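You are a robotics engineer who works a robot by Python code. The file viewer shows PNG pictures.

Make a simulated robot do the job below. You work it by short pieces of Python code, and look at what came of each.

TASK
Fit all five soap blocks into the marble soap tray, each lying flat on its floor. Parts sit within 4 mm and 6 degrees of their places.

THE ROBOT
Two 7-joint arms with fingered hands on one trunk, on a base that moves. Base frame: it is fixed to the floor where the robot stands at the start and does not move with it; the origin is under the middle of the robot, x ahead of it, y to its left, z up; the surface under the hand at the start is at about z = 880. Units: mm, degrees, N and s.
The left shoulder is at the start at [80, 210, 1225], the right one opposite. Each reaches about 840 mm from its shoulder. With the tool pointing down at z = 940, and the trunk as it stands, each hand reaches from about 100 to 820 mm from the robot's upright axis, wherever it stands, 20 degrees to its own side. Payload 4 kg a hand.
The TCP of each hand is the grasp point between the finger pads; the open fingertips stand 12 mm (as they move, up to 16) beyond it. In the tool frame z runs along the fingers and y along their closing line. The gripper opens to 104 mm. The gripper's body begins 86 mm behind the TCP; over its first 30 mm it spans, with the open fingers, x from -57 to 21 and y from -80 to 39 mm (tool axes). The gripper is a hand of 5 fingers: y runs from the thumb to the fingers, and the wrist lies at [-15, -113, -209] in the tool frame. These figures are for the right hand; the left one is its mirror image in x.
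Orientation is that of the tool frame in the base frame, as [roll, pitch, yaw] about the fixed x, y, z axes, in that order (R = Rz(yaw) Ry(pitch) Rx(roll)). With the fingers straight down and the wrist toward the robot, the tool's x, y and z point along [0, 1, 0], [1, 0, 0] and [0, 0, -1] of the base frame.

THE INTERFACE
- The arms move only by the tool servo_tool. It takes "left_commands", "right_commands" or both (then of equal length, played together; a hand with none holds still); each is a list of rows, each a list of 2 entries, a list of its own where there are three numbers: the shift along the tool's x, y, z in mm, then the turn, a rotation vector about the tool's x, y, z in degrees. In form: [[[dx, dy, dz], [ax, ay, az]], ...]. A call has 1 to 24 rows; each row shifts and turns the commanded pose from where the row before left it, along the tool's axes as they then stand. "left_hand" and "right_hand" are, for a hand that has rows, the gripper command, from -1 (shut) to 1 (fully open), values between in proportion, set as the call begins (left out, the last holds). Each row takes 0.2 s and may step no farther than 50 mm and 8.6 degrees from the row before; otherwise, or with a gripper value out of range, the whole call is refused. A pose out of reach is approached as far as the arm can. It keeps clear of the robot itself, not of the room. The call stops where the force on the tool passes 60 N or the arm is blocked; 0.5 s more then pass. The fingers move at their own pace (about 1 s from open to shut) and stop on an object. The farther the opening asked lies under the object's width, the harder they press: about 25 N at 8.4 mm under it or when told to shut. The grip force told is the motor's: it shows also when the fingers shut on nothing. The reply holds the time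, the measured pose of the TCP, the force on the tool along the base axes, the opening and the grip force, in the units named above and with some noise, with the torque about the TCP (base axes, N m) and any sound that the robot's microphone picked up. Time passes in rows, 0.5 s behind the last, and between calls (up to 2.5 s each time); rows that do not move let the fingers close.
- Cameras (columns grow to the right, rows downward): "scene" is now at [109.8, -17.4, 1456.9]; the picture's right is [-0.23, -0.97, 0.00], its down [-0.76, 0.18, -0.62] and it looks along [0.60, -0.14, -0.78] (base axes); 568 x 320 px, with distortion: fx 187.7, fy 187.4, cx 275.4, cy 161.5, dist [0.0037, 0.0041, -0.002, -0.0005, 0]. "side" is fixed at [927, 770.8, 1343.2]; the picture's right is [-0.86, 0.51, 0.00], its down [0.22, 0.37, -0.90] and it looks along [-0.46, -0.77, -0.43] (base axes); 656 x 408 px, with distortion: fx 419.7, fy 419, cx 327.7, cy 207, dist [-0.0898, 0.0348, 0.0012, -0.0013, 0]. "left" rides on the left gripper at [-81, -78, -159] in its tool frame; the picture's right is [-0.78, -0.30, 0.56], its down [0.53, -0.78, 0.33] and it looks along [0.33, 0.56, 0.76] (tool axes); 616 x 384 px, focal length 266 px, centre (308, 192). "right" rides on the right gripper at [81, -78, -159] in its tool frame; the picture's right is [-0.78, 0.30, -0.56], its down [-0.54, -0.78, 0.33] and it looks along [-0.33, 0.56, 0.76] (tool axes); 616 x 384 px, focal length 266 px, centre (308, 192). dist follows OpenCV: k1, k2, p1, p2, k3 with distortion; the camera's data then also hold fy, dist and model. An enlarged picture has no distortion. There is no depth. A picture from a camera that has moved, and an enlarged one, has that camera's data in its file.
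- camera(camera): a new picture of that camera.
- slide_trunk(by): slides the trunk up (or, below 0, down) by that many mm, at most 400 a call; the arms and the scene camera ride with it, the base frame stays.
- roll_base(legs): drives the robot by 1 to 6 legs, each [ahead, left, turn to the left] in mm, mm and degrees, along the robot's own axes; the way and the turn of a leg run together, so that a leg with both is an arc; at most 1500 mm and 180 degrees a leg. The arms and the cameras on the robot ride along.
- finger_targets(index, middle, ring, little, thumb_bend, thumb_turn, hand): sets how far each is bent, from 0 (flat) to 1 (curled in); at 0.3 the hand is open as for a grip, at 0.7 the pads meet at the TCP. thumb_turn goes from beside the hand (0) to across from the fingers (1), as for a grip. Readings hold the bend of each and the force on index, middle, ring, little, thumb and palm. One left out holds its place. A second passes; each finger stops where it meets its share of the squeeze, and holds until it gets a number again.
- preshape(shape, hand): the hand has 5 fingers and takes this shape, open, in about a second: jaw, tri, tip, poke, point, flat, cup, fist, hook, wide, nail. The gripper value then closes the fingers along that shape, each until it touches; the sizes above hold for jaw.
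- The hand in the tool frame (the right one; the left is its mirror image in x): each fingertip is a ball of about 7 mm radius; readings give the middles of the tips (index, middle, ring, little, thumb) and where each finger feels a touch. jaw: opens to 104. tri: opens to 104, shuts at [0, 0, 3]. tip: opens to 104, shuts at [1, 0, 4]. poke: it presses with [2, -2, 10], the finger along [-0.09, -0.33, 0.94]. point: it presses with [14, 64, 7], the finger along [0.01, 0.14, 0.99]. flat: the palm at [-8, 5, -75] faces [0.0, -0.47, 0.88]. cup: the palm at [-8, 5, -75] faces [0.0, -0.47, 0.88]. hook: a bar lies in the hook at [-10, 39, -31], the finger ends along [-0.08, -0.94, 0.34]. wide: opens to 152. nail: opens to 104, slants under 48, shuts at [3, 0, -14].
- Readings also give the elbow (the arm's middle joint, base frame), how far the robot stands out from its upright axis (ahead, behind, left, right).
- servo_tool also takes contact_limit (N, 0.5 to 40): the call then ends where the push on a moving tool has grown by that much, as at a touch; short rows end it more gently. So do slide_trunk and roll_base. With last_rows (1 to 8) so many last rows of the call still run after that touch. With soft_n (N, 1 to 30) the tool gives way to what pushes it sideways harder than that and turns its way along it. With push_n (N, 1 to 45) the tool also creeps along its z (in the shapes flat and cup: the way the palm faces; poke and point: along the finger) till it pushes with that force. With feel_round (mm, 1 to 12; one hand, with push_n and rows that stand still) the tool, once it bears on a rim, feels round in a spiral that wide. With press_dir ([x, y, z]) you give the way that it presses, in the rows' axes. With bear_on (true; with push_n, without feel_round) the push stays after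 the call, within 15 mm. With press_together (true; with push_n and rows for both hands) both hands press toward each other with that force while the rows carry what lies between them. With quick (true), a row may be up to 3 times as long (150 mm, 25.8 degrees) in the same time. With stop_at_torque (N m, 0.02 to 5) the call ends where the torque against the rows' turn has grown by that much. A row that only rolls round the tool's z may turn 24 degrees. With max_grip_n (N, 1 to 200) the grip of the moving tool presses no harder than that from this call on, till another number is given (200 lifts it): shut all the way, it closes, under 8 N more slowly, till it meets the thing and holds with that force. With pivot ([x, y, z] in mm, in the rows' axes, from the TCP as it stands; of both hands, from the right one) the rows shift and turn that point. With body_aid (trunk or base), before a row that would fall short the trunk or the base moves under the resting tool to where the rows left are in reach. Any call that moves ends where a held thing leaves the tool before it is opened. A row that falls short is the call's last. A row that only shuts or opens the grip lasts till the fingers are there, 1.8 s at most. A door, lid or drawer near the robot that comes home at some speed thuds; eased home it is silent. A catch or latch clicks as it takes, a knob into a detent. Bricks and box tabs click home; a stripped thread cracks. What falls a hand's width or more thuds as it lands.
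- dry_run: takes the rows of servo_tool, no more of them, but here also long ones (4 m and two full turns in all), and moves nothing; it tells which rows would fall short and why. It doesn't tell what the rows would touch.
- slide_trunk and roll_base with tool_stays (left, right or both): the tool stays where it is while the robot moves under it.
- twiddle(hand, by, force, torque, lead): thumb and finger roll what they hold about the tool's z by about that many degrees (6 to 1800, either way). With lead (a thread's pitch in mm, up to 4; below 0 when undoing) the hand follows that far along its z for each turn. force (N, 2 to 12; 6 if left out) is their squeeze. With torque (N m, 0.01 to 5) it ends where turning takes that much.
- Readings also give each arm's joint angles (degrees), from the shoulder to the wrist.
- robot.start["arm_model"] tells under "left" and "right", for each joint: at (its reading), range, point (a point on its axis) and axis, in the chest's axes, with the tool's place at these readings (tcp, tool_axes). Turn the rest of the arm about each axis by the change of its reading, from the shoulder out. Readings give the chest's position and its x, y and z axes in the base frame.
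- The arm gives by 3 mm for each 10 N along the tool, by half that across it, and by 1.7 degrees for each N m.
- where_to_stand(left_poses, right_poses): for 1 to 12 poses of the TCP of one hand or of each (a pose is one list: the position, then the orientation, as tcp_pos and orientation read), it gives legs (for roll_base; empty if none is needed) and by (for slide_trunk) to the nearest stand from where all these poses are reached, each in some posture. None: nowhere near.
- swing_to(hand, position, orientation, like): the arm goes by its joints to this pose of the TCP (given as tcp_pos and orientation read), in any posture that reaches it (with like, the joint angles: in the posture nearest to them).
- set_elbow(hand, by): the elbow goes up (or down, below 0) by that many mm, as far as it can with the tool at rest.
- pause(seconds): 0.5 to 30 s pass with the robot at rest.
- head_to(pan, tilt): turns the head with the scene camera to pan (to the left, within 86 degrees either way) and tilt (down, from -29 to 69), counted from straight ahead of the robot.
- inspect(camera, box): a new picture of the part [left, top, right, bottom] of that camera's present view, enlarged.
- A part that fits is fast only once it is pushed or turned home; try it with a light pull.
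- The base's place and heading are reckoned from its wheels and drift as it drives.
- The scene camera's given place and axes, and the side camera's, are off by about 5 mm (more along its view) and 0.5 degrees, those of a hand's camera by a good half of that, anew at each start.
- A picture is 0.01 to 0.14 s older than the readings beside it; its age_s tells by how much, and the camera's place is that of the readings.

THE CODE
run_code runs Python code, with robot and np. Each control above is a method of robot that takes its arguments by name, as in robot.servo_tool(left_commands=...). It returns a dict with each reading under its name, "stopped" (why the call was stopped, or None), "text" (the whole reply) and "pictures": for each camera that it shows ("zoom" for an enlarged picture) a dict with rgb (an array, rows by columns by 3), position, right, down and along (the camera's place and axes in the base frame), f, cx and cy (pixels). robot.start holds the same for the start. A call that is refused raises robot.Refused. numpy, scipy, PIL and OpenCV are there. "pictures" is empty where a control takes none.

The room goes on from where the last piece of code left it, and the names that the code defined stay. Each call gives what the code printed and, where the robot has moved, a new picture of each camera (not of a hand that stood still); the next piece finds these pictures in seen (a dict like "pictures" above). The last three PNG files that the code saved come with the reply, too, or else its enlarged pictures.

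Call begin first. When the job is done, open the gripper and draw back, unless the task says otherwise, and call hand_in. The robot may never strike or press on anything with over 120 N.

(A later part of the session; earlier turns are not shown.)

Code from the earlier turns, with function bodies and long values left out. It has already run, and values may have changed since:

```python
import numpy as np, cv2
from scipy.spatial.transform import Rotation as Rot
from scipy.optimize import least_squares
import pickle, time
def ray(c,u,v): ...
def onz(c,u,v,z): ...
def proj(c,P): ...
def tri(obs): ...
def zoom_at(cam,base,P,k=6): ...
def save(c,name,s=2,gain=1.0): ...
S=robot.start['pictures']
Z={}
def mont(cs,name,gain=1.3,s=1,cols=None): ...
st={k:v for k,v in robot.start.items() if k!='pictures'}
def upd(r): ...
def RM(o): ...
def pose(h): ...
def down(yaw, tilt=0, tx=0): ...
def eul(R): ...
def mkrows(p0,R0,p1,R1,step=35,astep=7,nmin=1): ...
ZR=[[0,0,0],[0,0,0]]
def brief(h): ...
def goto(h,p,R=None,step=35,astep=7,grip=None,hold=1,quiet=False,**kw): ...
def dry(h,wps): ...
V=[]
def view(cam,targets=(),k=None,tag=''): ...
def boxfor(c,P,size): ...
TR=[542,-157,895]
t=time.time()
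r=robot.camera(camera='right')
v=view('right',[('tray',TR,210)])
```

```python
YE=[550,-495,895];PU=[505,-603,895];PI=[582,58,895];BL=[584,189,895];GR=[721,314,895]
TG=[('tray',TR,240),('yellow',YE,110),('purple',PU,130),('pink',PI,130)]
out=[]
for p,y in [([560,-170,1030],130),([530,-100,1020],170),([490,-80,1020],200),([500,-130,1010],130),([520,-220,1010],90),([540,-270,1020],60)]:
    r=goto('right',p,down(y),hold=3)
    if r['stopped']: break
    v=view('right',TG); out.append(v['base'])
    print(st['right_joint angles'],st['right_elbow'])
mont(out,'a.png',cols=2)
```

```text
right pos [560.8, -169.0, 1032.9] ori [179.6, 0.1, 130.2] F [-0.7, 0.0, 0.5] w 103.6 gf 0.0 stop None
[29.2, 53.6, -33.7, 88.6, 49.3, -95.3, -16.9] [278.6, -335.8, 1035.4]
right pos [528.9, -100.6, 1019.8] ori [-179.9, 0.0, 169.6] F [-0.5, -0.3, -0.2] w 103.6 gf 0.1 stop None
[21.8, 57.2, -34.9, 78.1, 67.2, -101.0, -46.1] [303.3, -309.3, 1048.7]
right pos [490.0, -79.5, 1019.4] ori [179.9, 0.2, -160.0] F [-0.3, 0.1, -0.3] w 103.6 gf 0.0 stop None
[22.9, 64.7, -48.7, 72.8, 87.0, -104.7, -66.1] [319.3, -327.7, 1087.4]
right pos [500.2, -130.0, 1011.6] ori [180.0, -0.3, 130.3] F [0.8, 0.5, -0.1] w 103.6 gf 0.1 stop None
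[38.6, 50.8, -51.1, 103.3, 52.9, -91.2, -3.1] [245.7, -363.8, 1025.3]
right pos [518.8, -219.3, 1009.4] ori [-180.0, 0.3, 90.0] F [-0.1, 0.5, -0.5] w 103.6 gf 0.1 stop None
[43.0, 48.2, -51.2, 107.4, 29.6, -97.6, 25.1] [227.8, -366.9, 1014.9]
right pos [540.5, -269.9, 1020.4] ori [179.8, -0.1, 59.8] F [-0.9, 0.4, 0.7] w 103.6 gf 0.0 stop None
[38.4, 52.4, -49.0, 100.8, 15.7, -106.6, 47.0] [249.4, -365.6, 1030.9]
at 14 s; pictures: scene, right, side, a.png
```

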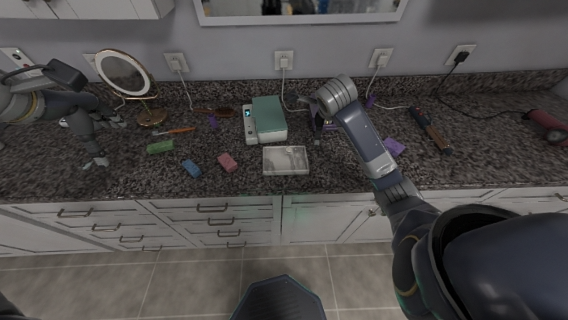

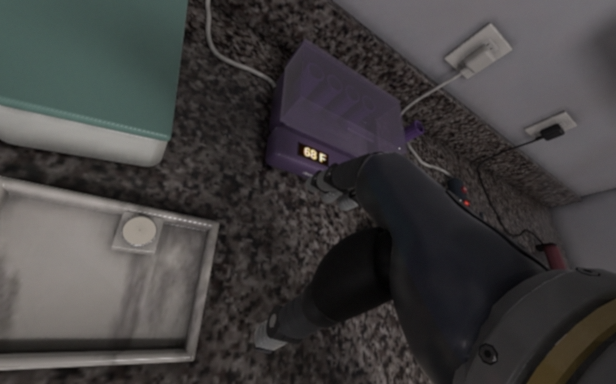

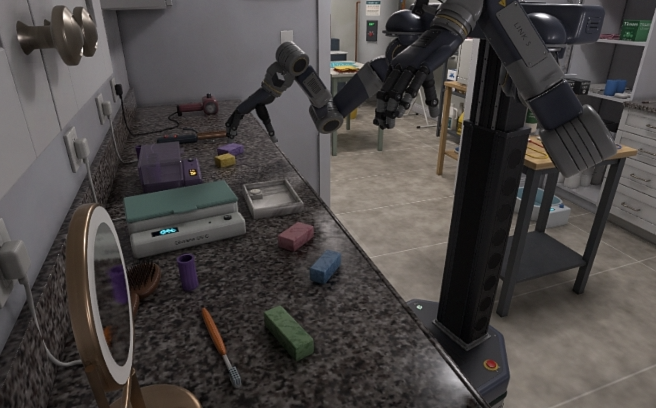

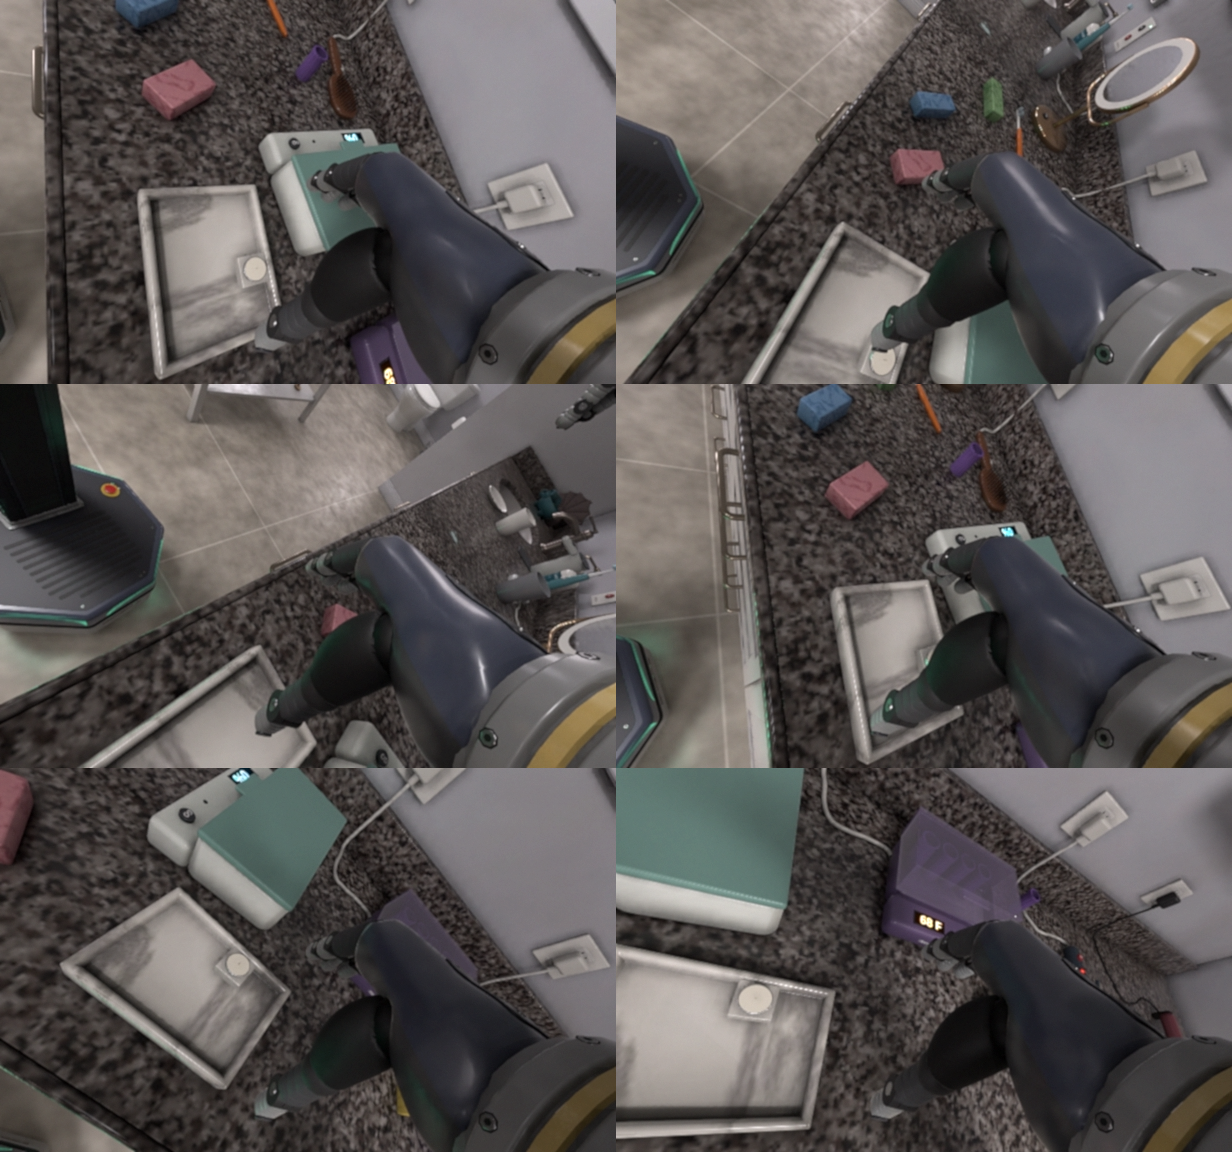

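```python
out=[]
for p,y in [([500,-480,1030],90),([500,-620,1010],90),([520,-580,1010],130),([470,-640,1010],60),([520,-400,1030],100),([580,-300,1050],110)]:
    print(dry('right',[(p,down(y))])[:60])
    r=goto('right',p,down(y),hold=3)
    if r['stopped']: break
    v=view('right',TG); out.append(v['base'])
    print(st['right_joint angles'],st['right_elbow'])
mont(out,'a.png',cols=2)
```

```text
every row is in reach
right fingertips at the last pose, as 
right pos [500.8, -482.8, 1031.1] ori [-179.9, -0.1, 90.1] F [-0.6, -0.2, -1.0] w 104.1 gf 0.1 stop None
[67.1, 56.7, -37.1, 84.0, 50.3, -91.6, -14.5] [159.0, -438.6, 1046.6]
every row is in reach
right fingertips at the last pose, as 
right pos [500.4, -618.2, 1008.5] ori [-179.9, -0.2, 90.1] F [-0.3, -0.6, -0.6] w 104.1 gf 0.1 stop None
[67.6, 66.6, -31.3, 52.3, 54.7, -83.3, -37.9] [173.2, -462.9, 1089.9]
every row is in reach
right fingertips at the last pose, as 
right pos [520.4, -581.0, 1007.8] ori [-179.6, 0.1, 130.0] F [0.1, -0.3, 0.2] w 104.1 gf 0.1 stop None
[57.7, 79.2, -31.2, 24.1, 67.9, -94.9, -80.5] [226.1, -461.5, 1153.1]
every row is in reach
right fingertips at the last pose, as 
right pos [467.0, -639.1, 1011.5] ori [179.9, -0.5, 59.9] F [0.1, 0.5, -0.3] w 104.1 gf 0.0 stop None
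[72.6, 60.6, -34.7, 67.9, 38.2, -81.5, -4.8] [143.8, -455.1, 1062.1]
every row is in reach
right fingertips at the last pose, as 
right pos [524.2, -399.3, 1027.6] ori [-179.9, 0.5, 99.7] F [-0.3, 0.4, -0.3] w 104.1 gf 0.1 stop None
[61.1, 55.5, -40.6, 89.4, 51.6, -92.1, -11.8] [182.3, -426.3, 1041.1]
every row is in reach
right fingertips at the last pose, as 
right pos [578.7, -298.9, 1050.0] ori [179.8, -0.5, 110.2] F [-1.1, 0.9, -0.6] w 104.1 gf 0.2 stop None
[46.7, 61.6, -41.9, 83.7, 54.0, -90.0, -8.6] [246.1, -404.2, 1068.8]
at 27 s; pictures: scene, right, side, a.png
```

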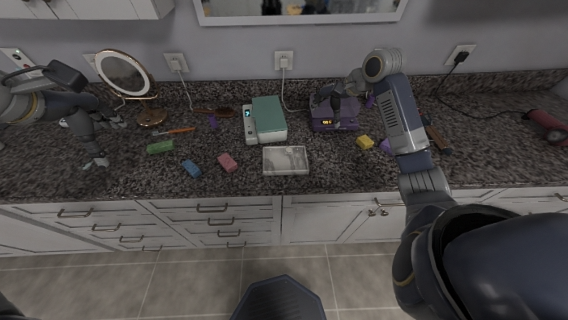

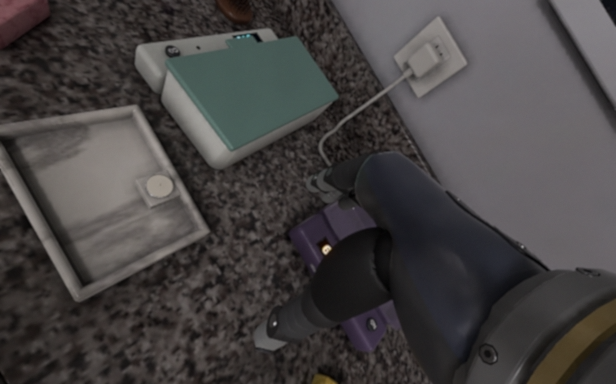

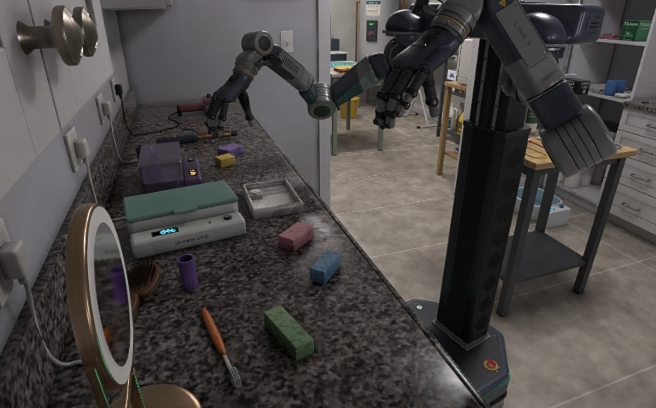

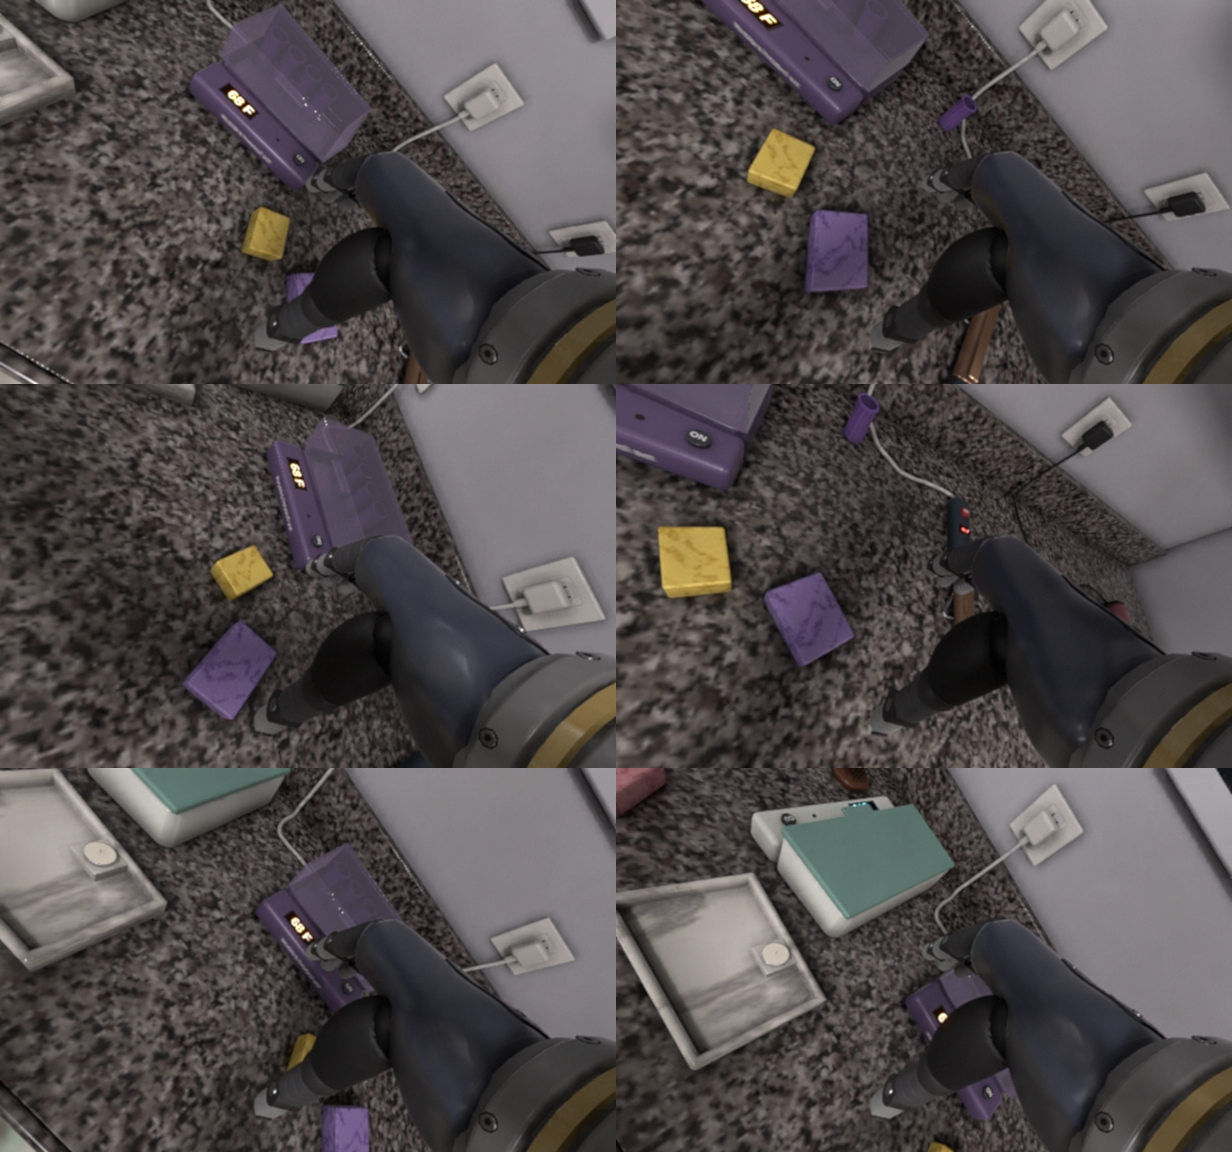

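```python
goto('right',[450,-480,1050],down(90))
TGL=[('tray',TR,240),('pink',PI,130),('blue',BL,130),('green',GR,150)]
out=[]
for p,y in [([520,260,1050],90),([640,330,1040],90),([660,290,1030],50),([570,200,1020],60),([540,110,1010],110),([540,40,1020],40),([540,-70,1020],70),([540,-120,1020],20)]:
    d=dry('left',[(p,down(y))]); print(d[:60])
    if not d.startswith('every'): print(d); continue
    r=goto('left',p,down(y),hold=3)
    if r['stopped']: break
    v=view('left',TGL); out.append(v['base'])
    print(st['left_joint angles'],st['left_elbow'])
mont(out,'a.png',cols=2)
```

```text
right pos [448.4, -481.2, 1051.8] ori [-179.8, 0.3, 90.2] F [-0.2, 1.1, -0.5] w 104.1 gf 0.0 stop None
every row is in reach
left fingertips at the last pose, as n
left pos [519.2, 261.2, 1051.4] ori [-179.9, -0.1, 90.0] F [-0.2, 0.2, -0.3] w 103.8 gf 0.0 stop None
[57.7, 68.6, -63.8, 105.5, 51.8, -89.1, 32.9] [213.5, 453.9, 1108.1]
every row is in reach
left fingertips at the last pose, as n
left pos [641.5, 331.3, 1039.8] ori [179.9, 0.1, 89.9] F [-0.4, -0.2, 0.3] w 103.8 gf 0.1 stop None
[47.8, 74.6, -61.1, 71.1, 55.5, -74.6, 14.2] [261.5, 431.9, 1135.9]
every row is in reach
left fingertips at the last pose, as n
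left pos [659.2, 290.1, 1030.8] ori [179.8, -0.2, 50.0] F [-0.2, 0.3, -0.2] w 103.8 gf 0.0 stop None
[39.0, 76.4, -55.0, 51.2, 78.1, -76.2, -36.6] [294.0, 404.6, 1141.7]
every row is in reach
left fingertips at the last pose, as n
left pos [569.5, 197.5, 1020.4] ori [-179.9, 0.3, 60.2] F [-0.4, -0.3, 0.0] w 103.8 gf 0.0 stop None
[47.3, 67.7, -63.9, 88.8, 64.3, -76.5, 1.2] [253.0, 424.4, 1103.6]
every row is in reach
left fingertips at the last pose, as n
left pos [539.8, 111.6, 1009.4] ori [-180.0, -0.1, 110.0] F [-0.4, -0.3, 0.4] w 103.8 gf 0.0 stop None
[24.9, 66.8, -69.2, 97.2, 29.9, -103.7, 71.7] [319.3, 344.7, 1099.5]
every row is in reach
left fingertips at the last pose, as n
left pos [540.9, 38.8, 1020.8] ori [179.9, -0.2, 40.2] F [0.2, 0.9, -0.6] w 103.8 gf 0.1 stop None
[29.0, 69.1, -66.0, 88.5, 66.0, -74.5, 0.6] [312.4, 360.4, 1107.9]
every row is in reach
left fingertips at the last pose, as n
left pos [539.5, -69.8, 1020.7] ori [-179.9, 0.0, 70.0] F [1.1, 0.1, 0.5] w 103.8 gf 0.0 stop None
[6.4, 74.6, -70.3, 83.4, 43.2, -82.8, 49.1] [364.6, 259.1, 1138.9]
every row is in reach
left fingertips at the last pose, as n
left pos [539.6, -121.3, 1019.4] ori [179.8, 0.2, 19.7] F [-0.3, -1.3, -0.2] w 103.8 gf 0.1 stop None
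[2.7, 75.4, -64.6, 65.4, 74.6, -69.6, -14.7] [367.4, 242.7, 1138.7]
at 46 s; pictures: scene, right, left, side, a.png
```

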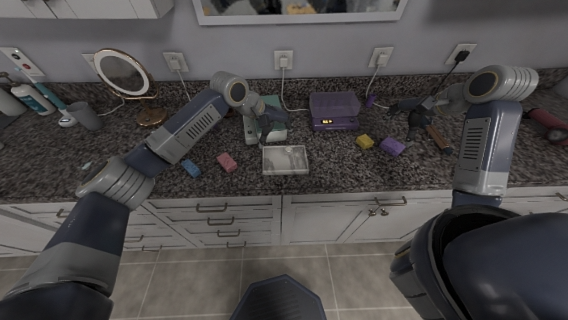

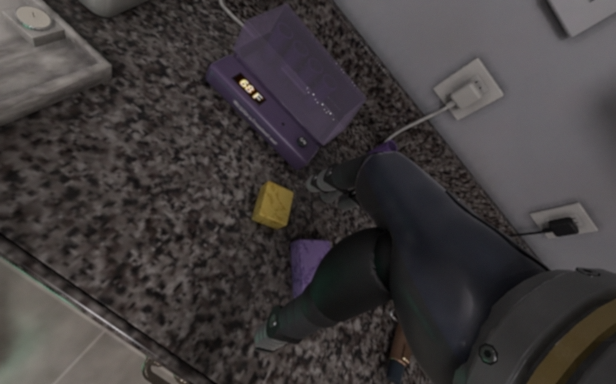

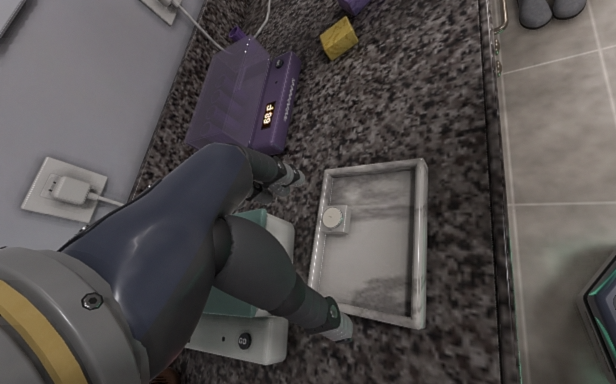

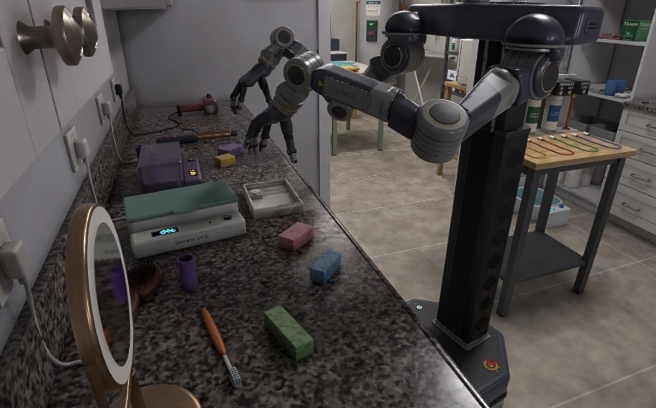

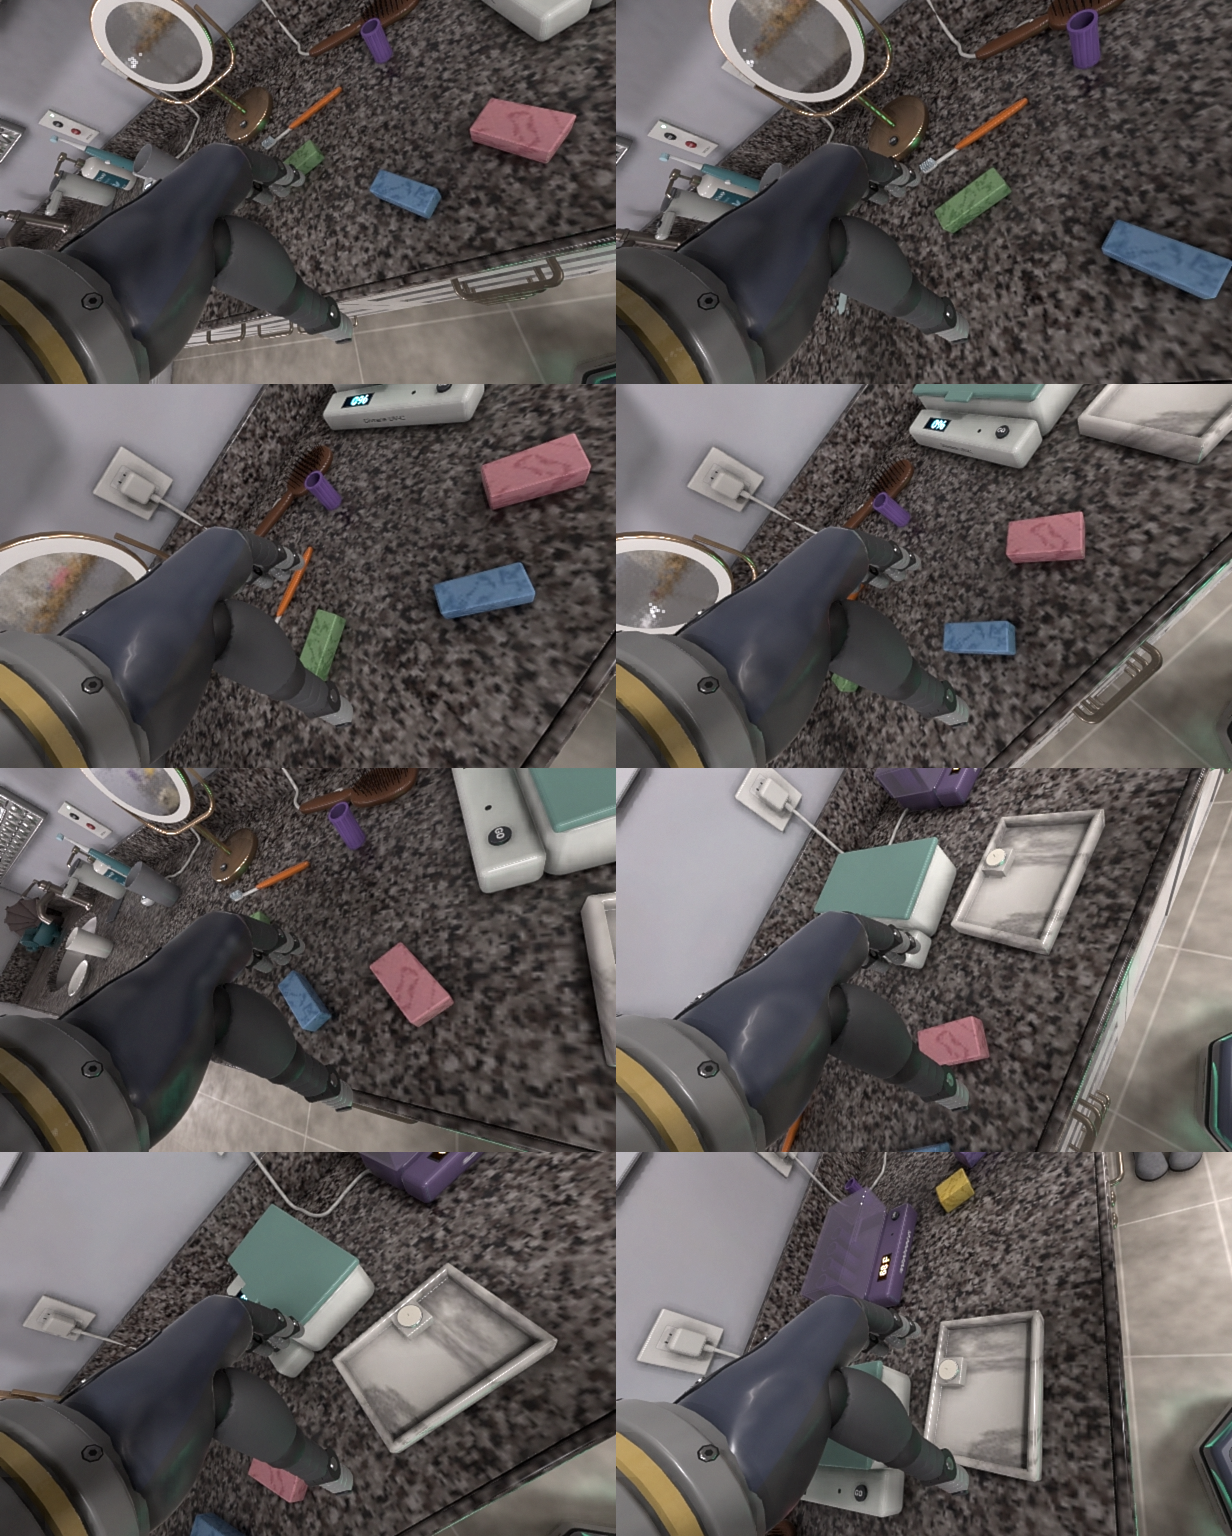

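```python
goto('left',[500,150,1060],down(70)); goto('left',[440,380,1060],down(90))
ALL=[('tray',TR,240),('pink',PI,130),('blue',BL,130),('green',GR,150),('yellow',YE,130),('purple',PU,130),('m1',[520,-330,880],330),('m2',[600,120,880],330),('m3',[520,-560,880],330)]
vs=view('scene',ALL); vd=view('side',ALL)
pickle.dump(V,open('V.pkl','wb'))
ZC=880.
X0,X1,Y0,Y1=380,900,-800,500
gx,gy=np.meshgrid(np.arange(X0,X1,1.),np.arange(Y0,Y1,1.),indexing='ij')
GP=np.stack([gx.ravel(),gy.ravel(),np.full(gx.size,ZC)],1)
def handmask(cam):
    m=np.ones((384,616),np.uint8)
    poly=np.array([[245,355],[245,325],[300,270],[335,225],[300,200],[300,170],[370,145],[410,148],[550,260],[616,262],[616,384],[400,384],[385,315],[300,350]])
    if cam=='left': poly[:,0]=616-poly[:,0]
    cv2.fillPoly(m,[poly.astype(np.int32)],0); return m
def ortho(c,mask=None):
    q=proj(c,GP).astype(np.float32).reshape(gx.shape+(2,))
    front=((GP-c['position'])@c['along']>30).reshape(gx.shape)
    im=cv2.remap(c['rgb'],q[...,0],q[...,1],cv2.INTER_LINEAR)
    if mask is None: mask=np.ones(c['rgb'].shape[:2],np.uint8)
    m=cv2.remap(mask,q[...,0],q[...,1],cv2.INTER_NEAREST)*front
    return im,m
IM=[]  # (view index, camera dict, ortho, mask)
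for i,v in enumerate(V):
    if v['cam'] in('left','right'):
        IM.append((i,v['base'])+ortho(v['base'],handmask(v['cam'])))
    else:
        for n,c in v['z'].items(): IM.append((i,c)+ortho(c))
print(len(V),len(IM))
acc=np.zeros(gx.shape+(3,));w=np.zeros(gx.shape)
for i,c,im,m in IM:
    if V[i]['cam']=='scene': acc+=im*m[...,None];w+=m
save((acc/np.maximum(w,1)[...,None])[::-1,::-1],'a.png',1,1.3)
save(IM[2][2][::-1,::-1]*IM[2][3][::-1,::-1,None],'b.png',1,1.3)
```

```text
left pos [499.1, 149.5, 1061.9] ori [179.9, 0.0, 70.3] F [-0.2, -0.3, 0.8] w 103.8 gf 0.0 stop None
left pos [439.7, 383.2, 1059.3] ori [179.8, -0.2, 89.6] F [0.3, 0.4, 0.0] w 103.8 gf 0.1 stop None
23 39
at 51 s; pictures: scene, left, side, a.png, b.png
```

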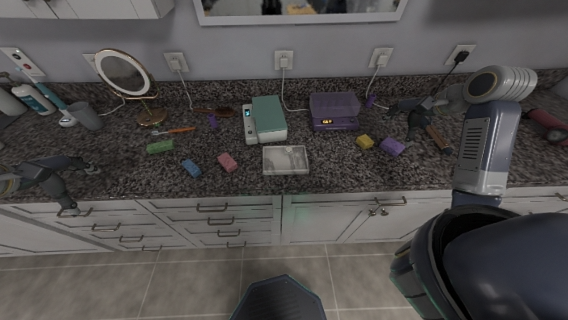

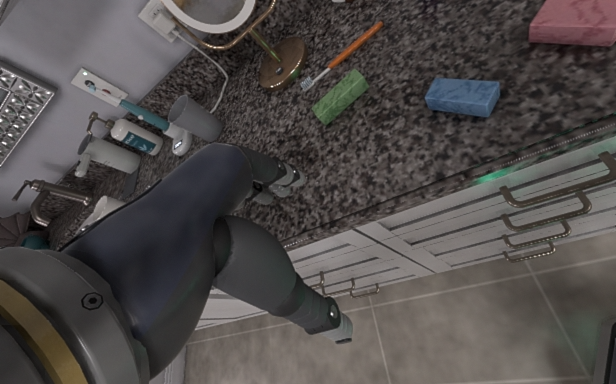

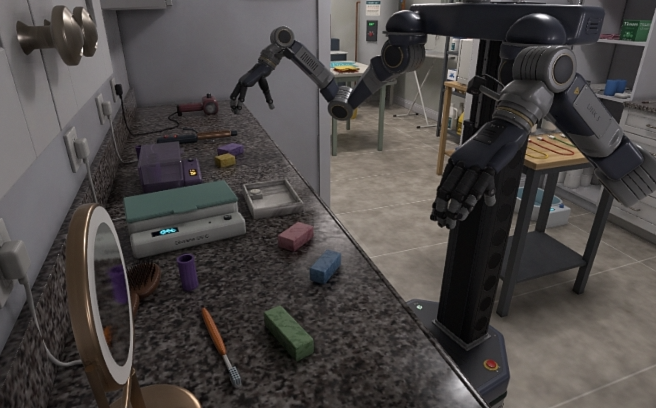

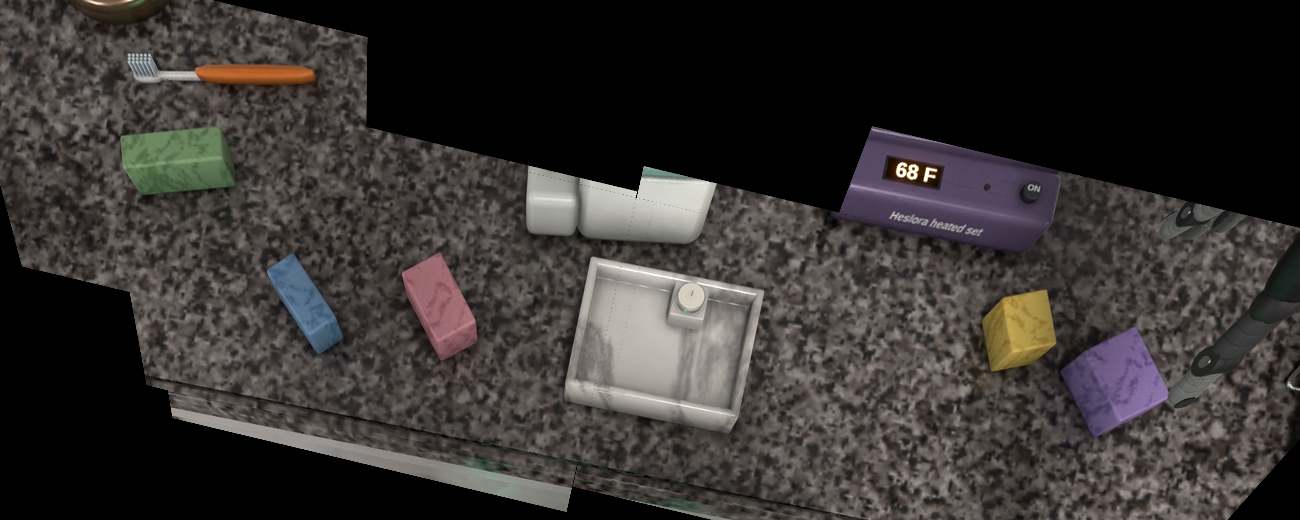

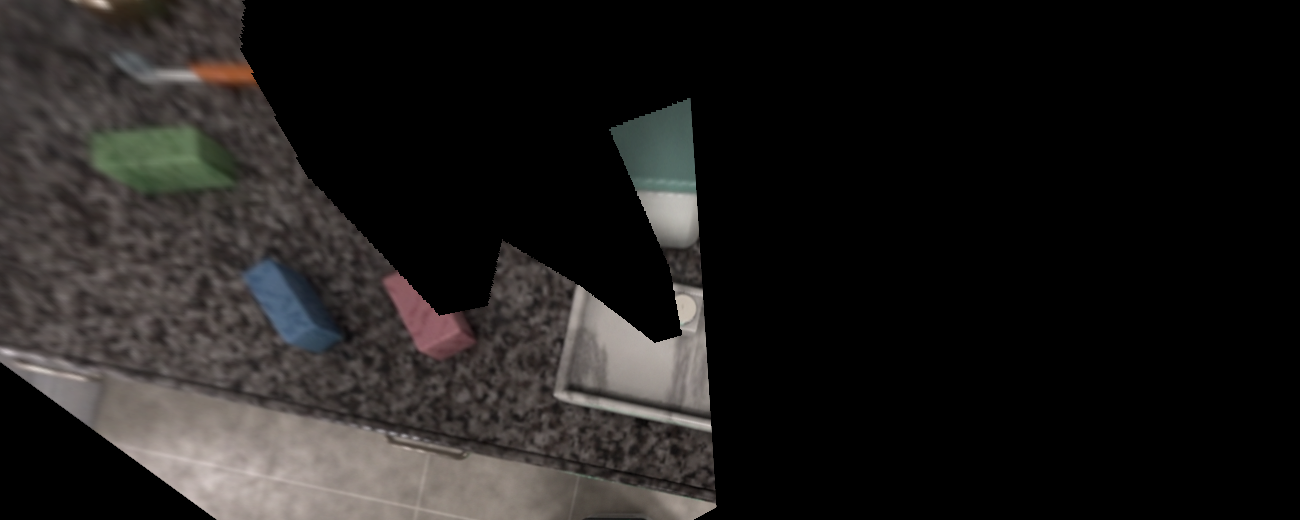

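```python
from scipy.sparse import lil_matrix
def hp(im):
    g=im.astype(np.float32).mean(2)
    return cv2.GaussianBlur(g,(0,0),1.2)-cv2.GaussianBlur(g,(0,0),7)
def granite(im,m):
    f=cv2.GaussianBlur(im.astype(np.float32),(0,0),3)
    sat=(f.max(2)-f.min(2))/(f.max(2)+1)
    ok=(sat<0.22)&(m>0)&(f.mean(2)<115)
    ok&=(gx>440+0.2*(gy+160)-20)
    return ok.astype(np.uint8)
H_=[hp(x[2]) for x in IM]; Mk=[granite(x[2],x[3]) for x in IM]
R_=18;SR=14
tracks=[]
for a in range(R_+SR,gx.shape[0]-R_-SR,24):
  for b in range(R_+SR,gx.shape[1]-R_-SR,24):
    P=np.array([gx[a,b],gy[a,b],ZC])
    cand=[]
    for j,(i,c,im,m) in enumerate(IM):
        if Mk[j][a-R_:a+R_+1,b-R_:b+R_+1].min()==0: continue
        q=proj(c,[P,P+[1,0,0],P+[0,1,0]]); J=np.array([q[1]-q[0],q[2]-q[0]])
        res=np.linalg.svd(J)[1][1]
        if res>0.45: cand.append((res,j))
    if len(cand)<2: continue
    cand.sort(reverse=True)
    j0=cand[0][1]; T=H_[j0][a-R_:a+R_+1,b-R_:b+R_+1]
    if T.std()<3: continue
    tr=[(j0,proj(IM[j0][1],P)[0],cand[0][0])]; used={IM[j0][0]}
    for res,j in cand[1:]:
        if IM[j][0] in used: continue
        s=cv2.matchTemplate(H_[j][a-R_-SR:a+R_+SR+1,b-R_-SR:b+R_+SR+1],T,cv2.TM_CCOEFF_NORMED)
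        k=np.unravel_index(s.argmax(),s.shape)
        if s[k]<0.7 or min(k)==0 or max(k)==2*SR: continue
        da=0.5*(s[k[0]-1,k[1]]-s[k[0]+1,k[1]])/(s[k[0]-1,k[1]]-2*s[k]+s[k[0]+1,k[1]])
        db=0.5*(s[k[0],k[1]-1]-s[k[0],k[1]+1])/(s[k[0],k[1]-1]-2*s[k]+s[k[0],k[1]+1])
        tr.append((j,proj(IM[j][1],P+[k[0]-SR+da,k[1]-SR+db,0])[0],res)); used.add(IM[j][0])
    if len(tr)>=2: tracks.append((P,tr))
print(len(tracks),sum(len(t[1]) for t in tracks))
cnt=np.zeros(len(V),int)
for P,tr in tracks:
    for j,_,_ in tr: cnt[IM[j][0]]+=1
print(cnt)
# observations as directions in each camera's own axes
def axes(c):
    A=np.stack([c['right'],c['down'],c['along']],1); U,_,Wt=np.linalg.svd(A); return U@Wt
ov=[];ot=[];od=[]
for t,(P,tr) in enumerate(tracks):
    for j,uv,res in tr:
        c=IM[j][1]; o,d=ray(c,*uv); ov.append(IM[j][0]);ot.append(t);od.append(axes(c).T@d)
ov=np.array(ov);ot=np.array(ot);od=np.array(od)
cams=['right','left','scene','side']; ci=np.array([cams.index(v['cam']) for v in V])
A0=np.array([axes(v['base']) for v in V]);P0=np.array([v['base']['position'] for v in V])
nV=len(V)
def unpack(x):
    m=x[:24].reshape(4,6); d=x[24:24+6*nV].reshape(nV,6); z=x[24+6*nV:]
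    A=A0@Rot.from_rotvec(m[ci,3:],degrees=True).as_matrix()
    A=Rot.from_rotvec(d[:,3:],degrees=True).as_matrix()@A
    Pp=P0+np.einsum('nij,nj->ni',A0,m[ci,:3])+d[:,:3]
    return m,d,z,A,Pp
def resid(x,full=False):
    m,d,z,A,Pp=unpack(x)
    D=np.einsum('nij,nj->ni',A[ov],od); O=Pp[ov]
    Q=O+D*((z[0]-O[:,2])/D[:,2])[:,None]
    mean=np.stack([np.bincount(ot,Q[:,k])/np.bincount(ot) for k in range(2)],1)
    e=(Q[:,:2]-mean[ot])
    if full: return e,mean
    e=e.ravel()/0.3
    e=np.sign(e)*np.sqrt(2*np.log1p(e*e/2))*0.5
    sg=np.array([[3,3,3,.3,.3,.3]]*2+[[5,5,8,.5,.5,.5]]*2)
    return np.concatenate([e,(m/sg).ravel(),(d/np.array([.5,.5,.5,.12,.12,.12])).ravel(),(z-880)/10])
x0=np.zeros(24+6*nV+1);x0[-1]=880
t=time.time()
sol=least_squares(resid,x0,max_nfev=60)
m,d,z,A,Pp=unpack(sol.x); e,_=resid(sol.x,True)
np.set_printoptions(suppress=True,precision=2,linewidth=150)
print(time.time()-t,z);print(m);print(d);print(np.median(np.abs(e)),np.percentile(np.abs(e),90))
cov=np.linalg.inv(sol.jac.T@sol.jac);print(np.sqrt(np.diag(cov))[:24].reshape(4,6),np.sqrt(cov[-1,-1]))
```

```text
360 1754
[ 53  49  28  17  38  52  46  88  67  89  36  88  70  95  85 106  75  82
  44  51  61 264 170]
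2.3123669624328613 [879.05]
[[ 1.62 -2.1   0.26  0.33  0.25 -0.17]
 [ 2.5   1.27 -0.94  0.16  0.02 -0.16]
 [ 1.73 -2.93 -1.49 -0.31 -0.55  0.28]
 [ 1.74  3.44 -3.47  0.07  0.17  0.07]]
[[ 0.16  0.07 -0.05  0.04 -0.05  0.03]
 [-0.2  -0.59  0.11 -0.06  0.   -0.01]
 [-0.54 -0.33  0.12 -0.06  0.13  0.07]
 [-0.2  -0.3   0.2  -0.03  0.04 -0.03]
 [ 0.29  0.28 -0.36  0.02 -0.01  0.03]
 [-0.39 -0.21 -0.02 -0.02  0.08  0.04]
 [ 0.05 -0.49  0.14 -0.16  0.02  0.  ]
 [ 0.29  0.22 -0.34  0.05 -0.03  0.11]
 [-0.03  0.25 -0.31  0.03  0.07  0.03]
 [ 0.43 -0.18  0.23  0.04 -0.15 -0.31]
 [-0.14  0.18  0.09  0.06  0.04  0.03]
 [ 0.3   0.    0.39 -0.06 -0.08  0.05]
 [ 0.19  0.07 -0.17  0.01 -0.03 -0.02]
 [ 0.04 -0.27  0.53 -0.06 -0.04 -0.06]
 [ 0.31  0.08  0.35  0.01 -0.11 -0.06]
 [ 0.6  -0.63 -1.25  0.08 -0.03  0.  ]
 [-0.12  0.28 -0.2   0.02  0.06  0.09]
 [-0.03  0.38 -0.43  0.06  0.02  0.11]
 [-0.44  0.58  0.82  0.08  0.04 -0.06]
 [ 0.27  0.3  -0.3   0.09 -0.04  0.09]
 [-0.87  0.29  0.45 -0.11  0.19 -0.11]
 [ 0.01 -0.02  0.02  0.04  0.01  0.01]
 [-0.    0.03 -0.03 -0.    0.   -0.01]]
0.052673927956234934 0.1988668867159445
[[1.09 0.73 1.43 0.06 0.06 0.05]
 [1.11 0.73 1.44 0.06 0.06 0.06]
 [0.75 1.35 1.59 0.12 0.12 0.12]
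 [1.1  1.78 1.6  0.12 0.12 0.12]] 1.8715876247736816
at 51 s; pictures: none, as the robot has not moved
```

```python
MOUNT={c:m[i].copy() for i,c in enumerate(cams)}; ZC=float(z[0])
def withpose(c,A,p):
    c=dict(c); c['right'],c['down'],c['along']=A[:,0].copy(),A[:,1].copy(),A[:,2].copy(); c['position']=np.array(p); return c
for i,v in enumerate(V):
    v['cb']=withpose(v['base'],A[i],Pp[i]); v['cz']={n:withpose(c,A[i],Pp[i]) for n,c in v['z'].items()}
HUE=dict(pink=(165,12),blue=(105,10),green=(52,16),yellow=(23,8),purple=(134,9))
def colmask(c,n):
    im=cv2.GaussianBlur(c['rgb'],(0,0),0.8)
    hsv=cv2.cvtColor(im,cv2.COLOR_RGB2HSV).astype(int)
    h0,dh=HUE[n]
    if n=='pink': h0=174
    dhh=np.abs((hsv[...,0]-h0+90)%180-90)
    ch=im.max(2).astype(float)-im.min(2)
    return (dhh<dh)*ch, hsv
def contour(c,n,P):
    s,hsv=colmask(c,n)
    u=proj(c,P)[0].astype(int); H,W=s.shape
    if not(0<=u[0]<W and 0<=u[1]<H): return None
    mk=((s>12)&(hsv[...,1]>60)).astype(np.uint8)
    mk=cv2.morphologyEx(mk,cv2.MORPH_OPEN,np.ones((5,5)))
    mk=cv2.morphologyEx(mk,cv2.MORPH_CLOSE,np.ones((5,5)))
    nl,lab=cv2.connectedComponents(mk)
    if lab[u[1],u[0]]==0: return None
    mk=(lab==lab[u[1],u[0]]).astype(np.uint8)
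    cs,_=cv2.findContours(mk,cv2.RETR_EXTERNAL,cv2.CHAIN_APPROX_NONE)
    pts=max(cs,key=len)[:,0].astype(float)
    # refine along the normal on the chroma's steepest drop
    t=np.roll(pts,-5,0)-np.roll(pts,5,0); t/=np.linalg.norm(t,axis=1)[:,None]+1e-9
    nn=np.stack([-t[:,1],t[:,0]],1)
    if np.mean(np.sum(nn*(pts-pts.mean(0)),1))<0: nn=-nn
    im=cv2.GaussianBlur(c['rgb'].astype(np.float32),(0,0),0.8)
    col=im[mk>0].mean(0); col-=col.mean(); col/=np.linalg.norm(col)
    chv=(im@col).astype(np.float32)
    ss=np.arange(-7,5.01,0.25)
    Q=(pts[:,None]+nn[:,None]*ss[None,:,None]).astype(np.float32)
    pr=cv2.remap(chv,Q[...,0],Q[...,1],cv2.INTER_LINEAR,borderMode=cv2.BORDER_REPLICATE)
    g=pr[:,:-4]-pr[:,4:]; sm=(ss[:-4]+ss[4:])/2
    wg=np.clip(g-0.6*g.max(1,keepdims=True),0,None)+1e-9
    pts2=pts+nn*((wg*sm).sum(1)/wg.sum(1))[:,None]
    ok=(pts[:,0]>6)&(pts[:,0]<W-7)&(pts[:,1]>6)&(pts[:,1]<H-7)
    return pts2[ok][::4]
def boxpts(ctr,R,dims,r=0):
    s=np.array([[a,b,c] for a in(-1,1) for b in(-1,1) for c in(-1,1)])
    return np.array(ctr)+(s*(np.array(dims)/2-r))@R.T
def Rz(a): return Rot.from_euler('z',a,degrees=True).as_matrix()
def rays(c,pts):
    return np.array([ray(c,*p)[1] for p in pts])
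def sil_res(o,D,ctr,R,dims,r):
    # distance in mm of each ray from the rounded box's outline
    w=np.array(ctr)-o; dist=np.linalg.norm(w); w=w/dist
    a=np.cross(w,[0.3,1,0.1]);a/=np.linalg.norm(a);b=np.cross(w,a)
    B=boxpts(ctr,R,dims,r)-o
    q=np.stack([B@a,B@b],1)/(B@w)[:,None]*dist
    p=np.stack([D@a,D@b],1)/(D@w)[:,None]*dist
    hull=q[cv2.convexHull(q.astype(np.float32),returnPoints=False)[:,0]]
    e=np.roll(hull,-1,0)-hull; L=np.linalg.norm(e,axis=1)+1e-9
    nn=np.stack([e[:,1],-e[:,0]],1)/L[:,None]
    if np.sum(nn*(hull-hull.mean(0)))<0: nn=-nn
    rel=p[:,None]-hull[None]
    sd=np.sum(rel*nn[None],2).max(1)
    tt=np.clip(np.sum(rel*e[None],2)/L**2,0,1)
    dd=np.linalg.norm(rel-tt[...,None]*e[None],axis=2).min(1)
    return np.where(sd>0,dd,sd)-r
init=dict(pink=[582,58,25,72,44],blue=[584,189,30,74,28],green=[721,314,92,92,30],yellow=[555,-510,10,52,36],purple=[505,-603,25,72,50])
B={}
for n,x0 in init.items():
    obs=[]
    for i,v in enumerate(V):
        if n in v['cz']:
            c=v['cz'][n]; pts=contour(c,n,[x0[0],x0[1],895])
            if pts is not None and len(pts)>30: obs.append((i,c,rays(c,pts),pts))
    def f(x): return np.concatenate([sil_res(c['position'],D,[x[0],x[1],ZC+x[5]/2],Rz(x[2]),x[3:6],x[6]) for i,c,D,_ in obs])
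    best=None
    for da in (0,30,-30,90):
        s=least_squares(f,[x0[0],x0[1],x0[2]+da,x0[3],x0[4],26,1.5],loss='cauchy',f_scale=2)
        if best is None or s.cost<best.cost: best=s
    s=least_squares(f,best.x,loss='cauchy',f_scale=.3); x=s.x
    B[n]=x; print(n,x,np.median(np.abs(s.fun)),[(i,round(float(np.median(sil_res(c['position'],D,[x[0],x[1],ZC+x[5]/2],Rz(x[2]),x[3:6],x[6]))),2)) for i,c,D,_ in obs])
```

```text
pink [581.46  63.21  27.56  75.78  43.28  26.68   2.36] 0.19319677868670238 [(1, 0.04), (2, -0.22), (4, -0.15), (12, 0.11), (13, -0.06), (15, 0.06), (16, 0.03), (17, -0.0), (18, -0.24), (21, -0.23), (22, -0.35)]
blue [585.27 196.21  33.67  75.95  31.92  27.26   2.57] 0.1088352483033952 [(13, -0.05), (14, -0.01), (15, -0.01), (16, -0.01), (17, 0.04), (21, -0.14), (22, 0.12)]
green [726.65 321.57  94.78  97.1   31.04  28.74   2.56] 0.14734073319443697 [(13, -0.6), (14, 0.01), (15, -0.05), (21, 0.03)]
yellow [ 554.35 -498.23   10.47   53.72   42.85   28.06    2.94] 0.1560384562161894 [(7, 0.01), (8, 0.02), (9, -0.13), (10, 0.0), (21, -0.15), (22, 0.13)]
purple [ 503.71 -590.28  116.55   53.87   75.61   27.75    2.7 ] 0.13763427074644463 [(8, 0.04), (9, 0.02), (10, 0.08), (11, -0.07), (21, -0.1), (22, -0.18)]
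at 51 s; pictures: none, as the robot has not moved
```

```python
print([(i,v['cam']) for i,v in enumerate(V) if 'tray' in v['cz']])
for k,i in enumerate((19,20,18)):
    save(V[i]['cz']['tray'],'abc'[k]+'.png',2,1.15)
```

```text
[(0, 'right'), (1, 'right'), (2, 'right'), (3, 'right'), (4, 'right'), (5, 'right'), (6, 'right'), (11, 'right'), (12, 'right'), (18, 'left'), (19, 'left'), (20, 'left'), (21, 'scene'), (22, 'side')]
at 51 s; pictures: a.png, b.png, c.png
```

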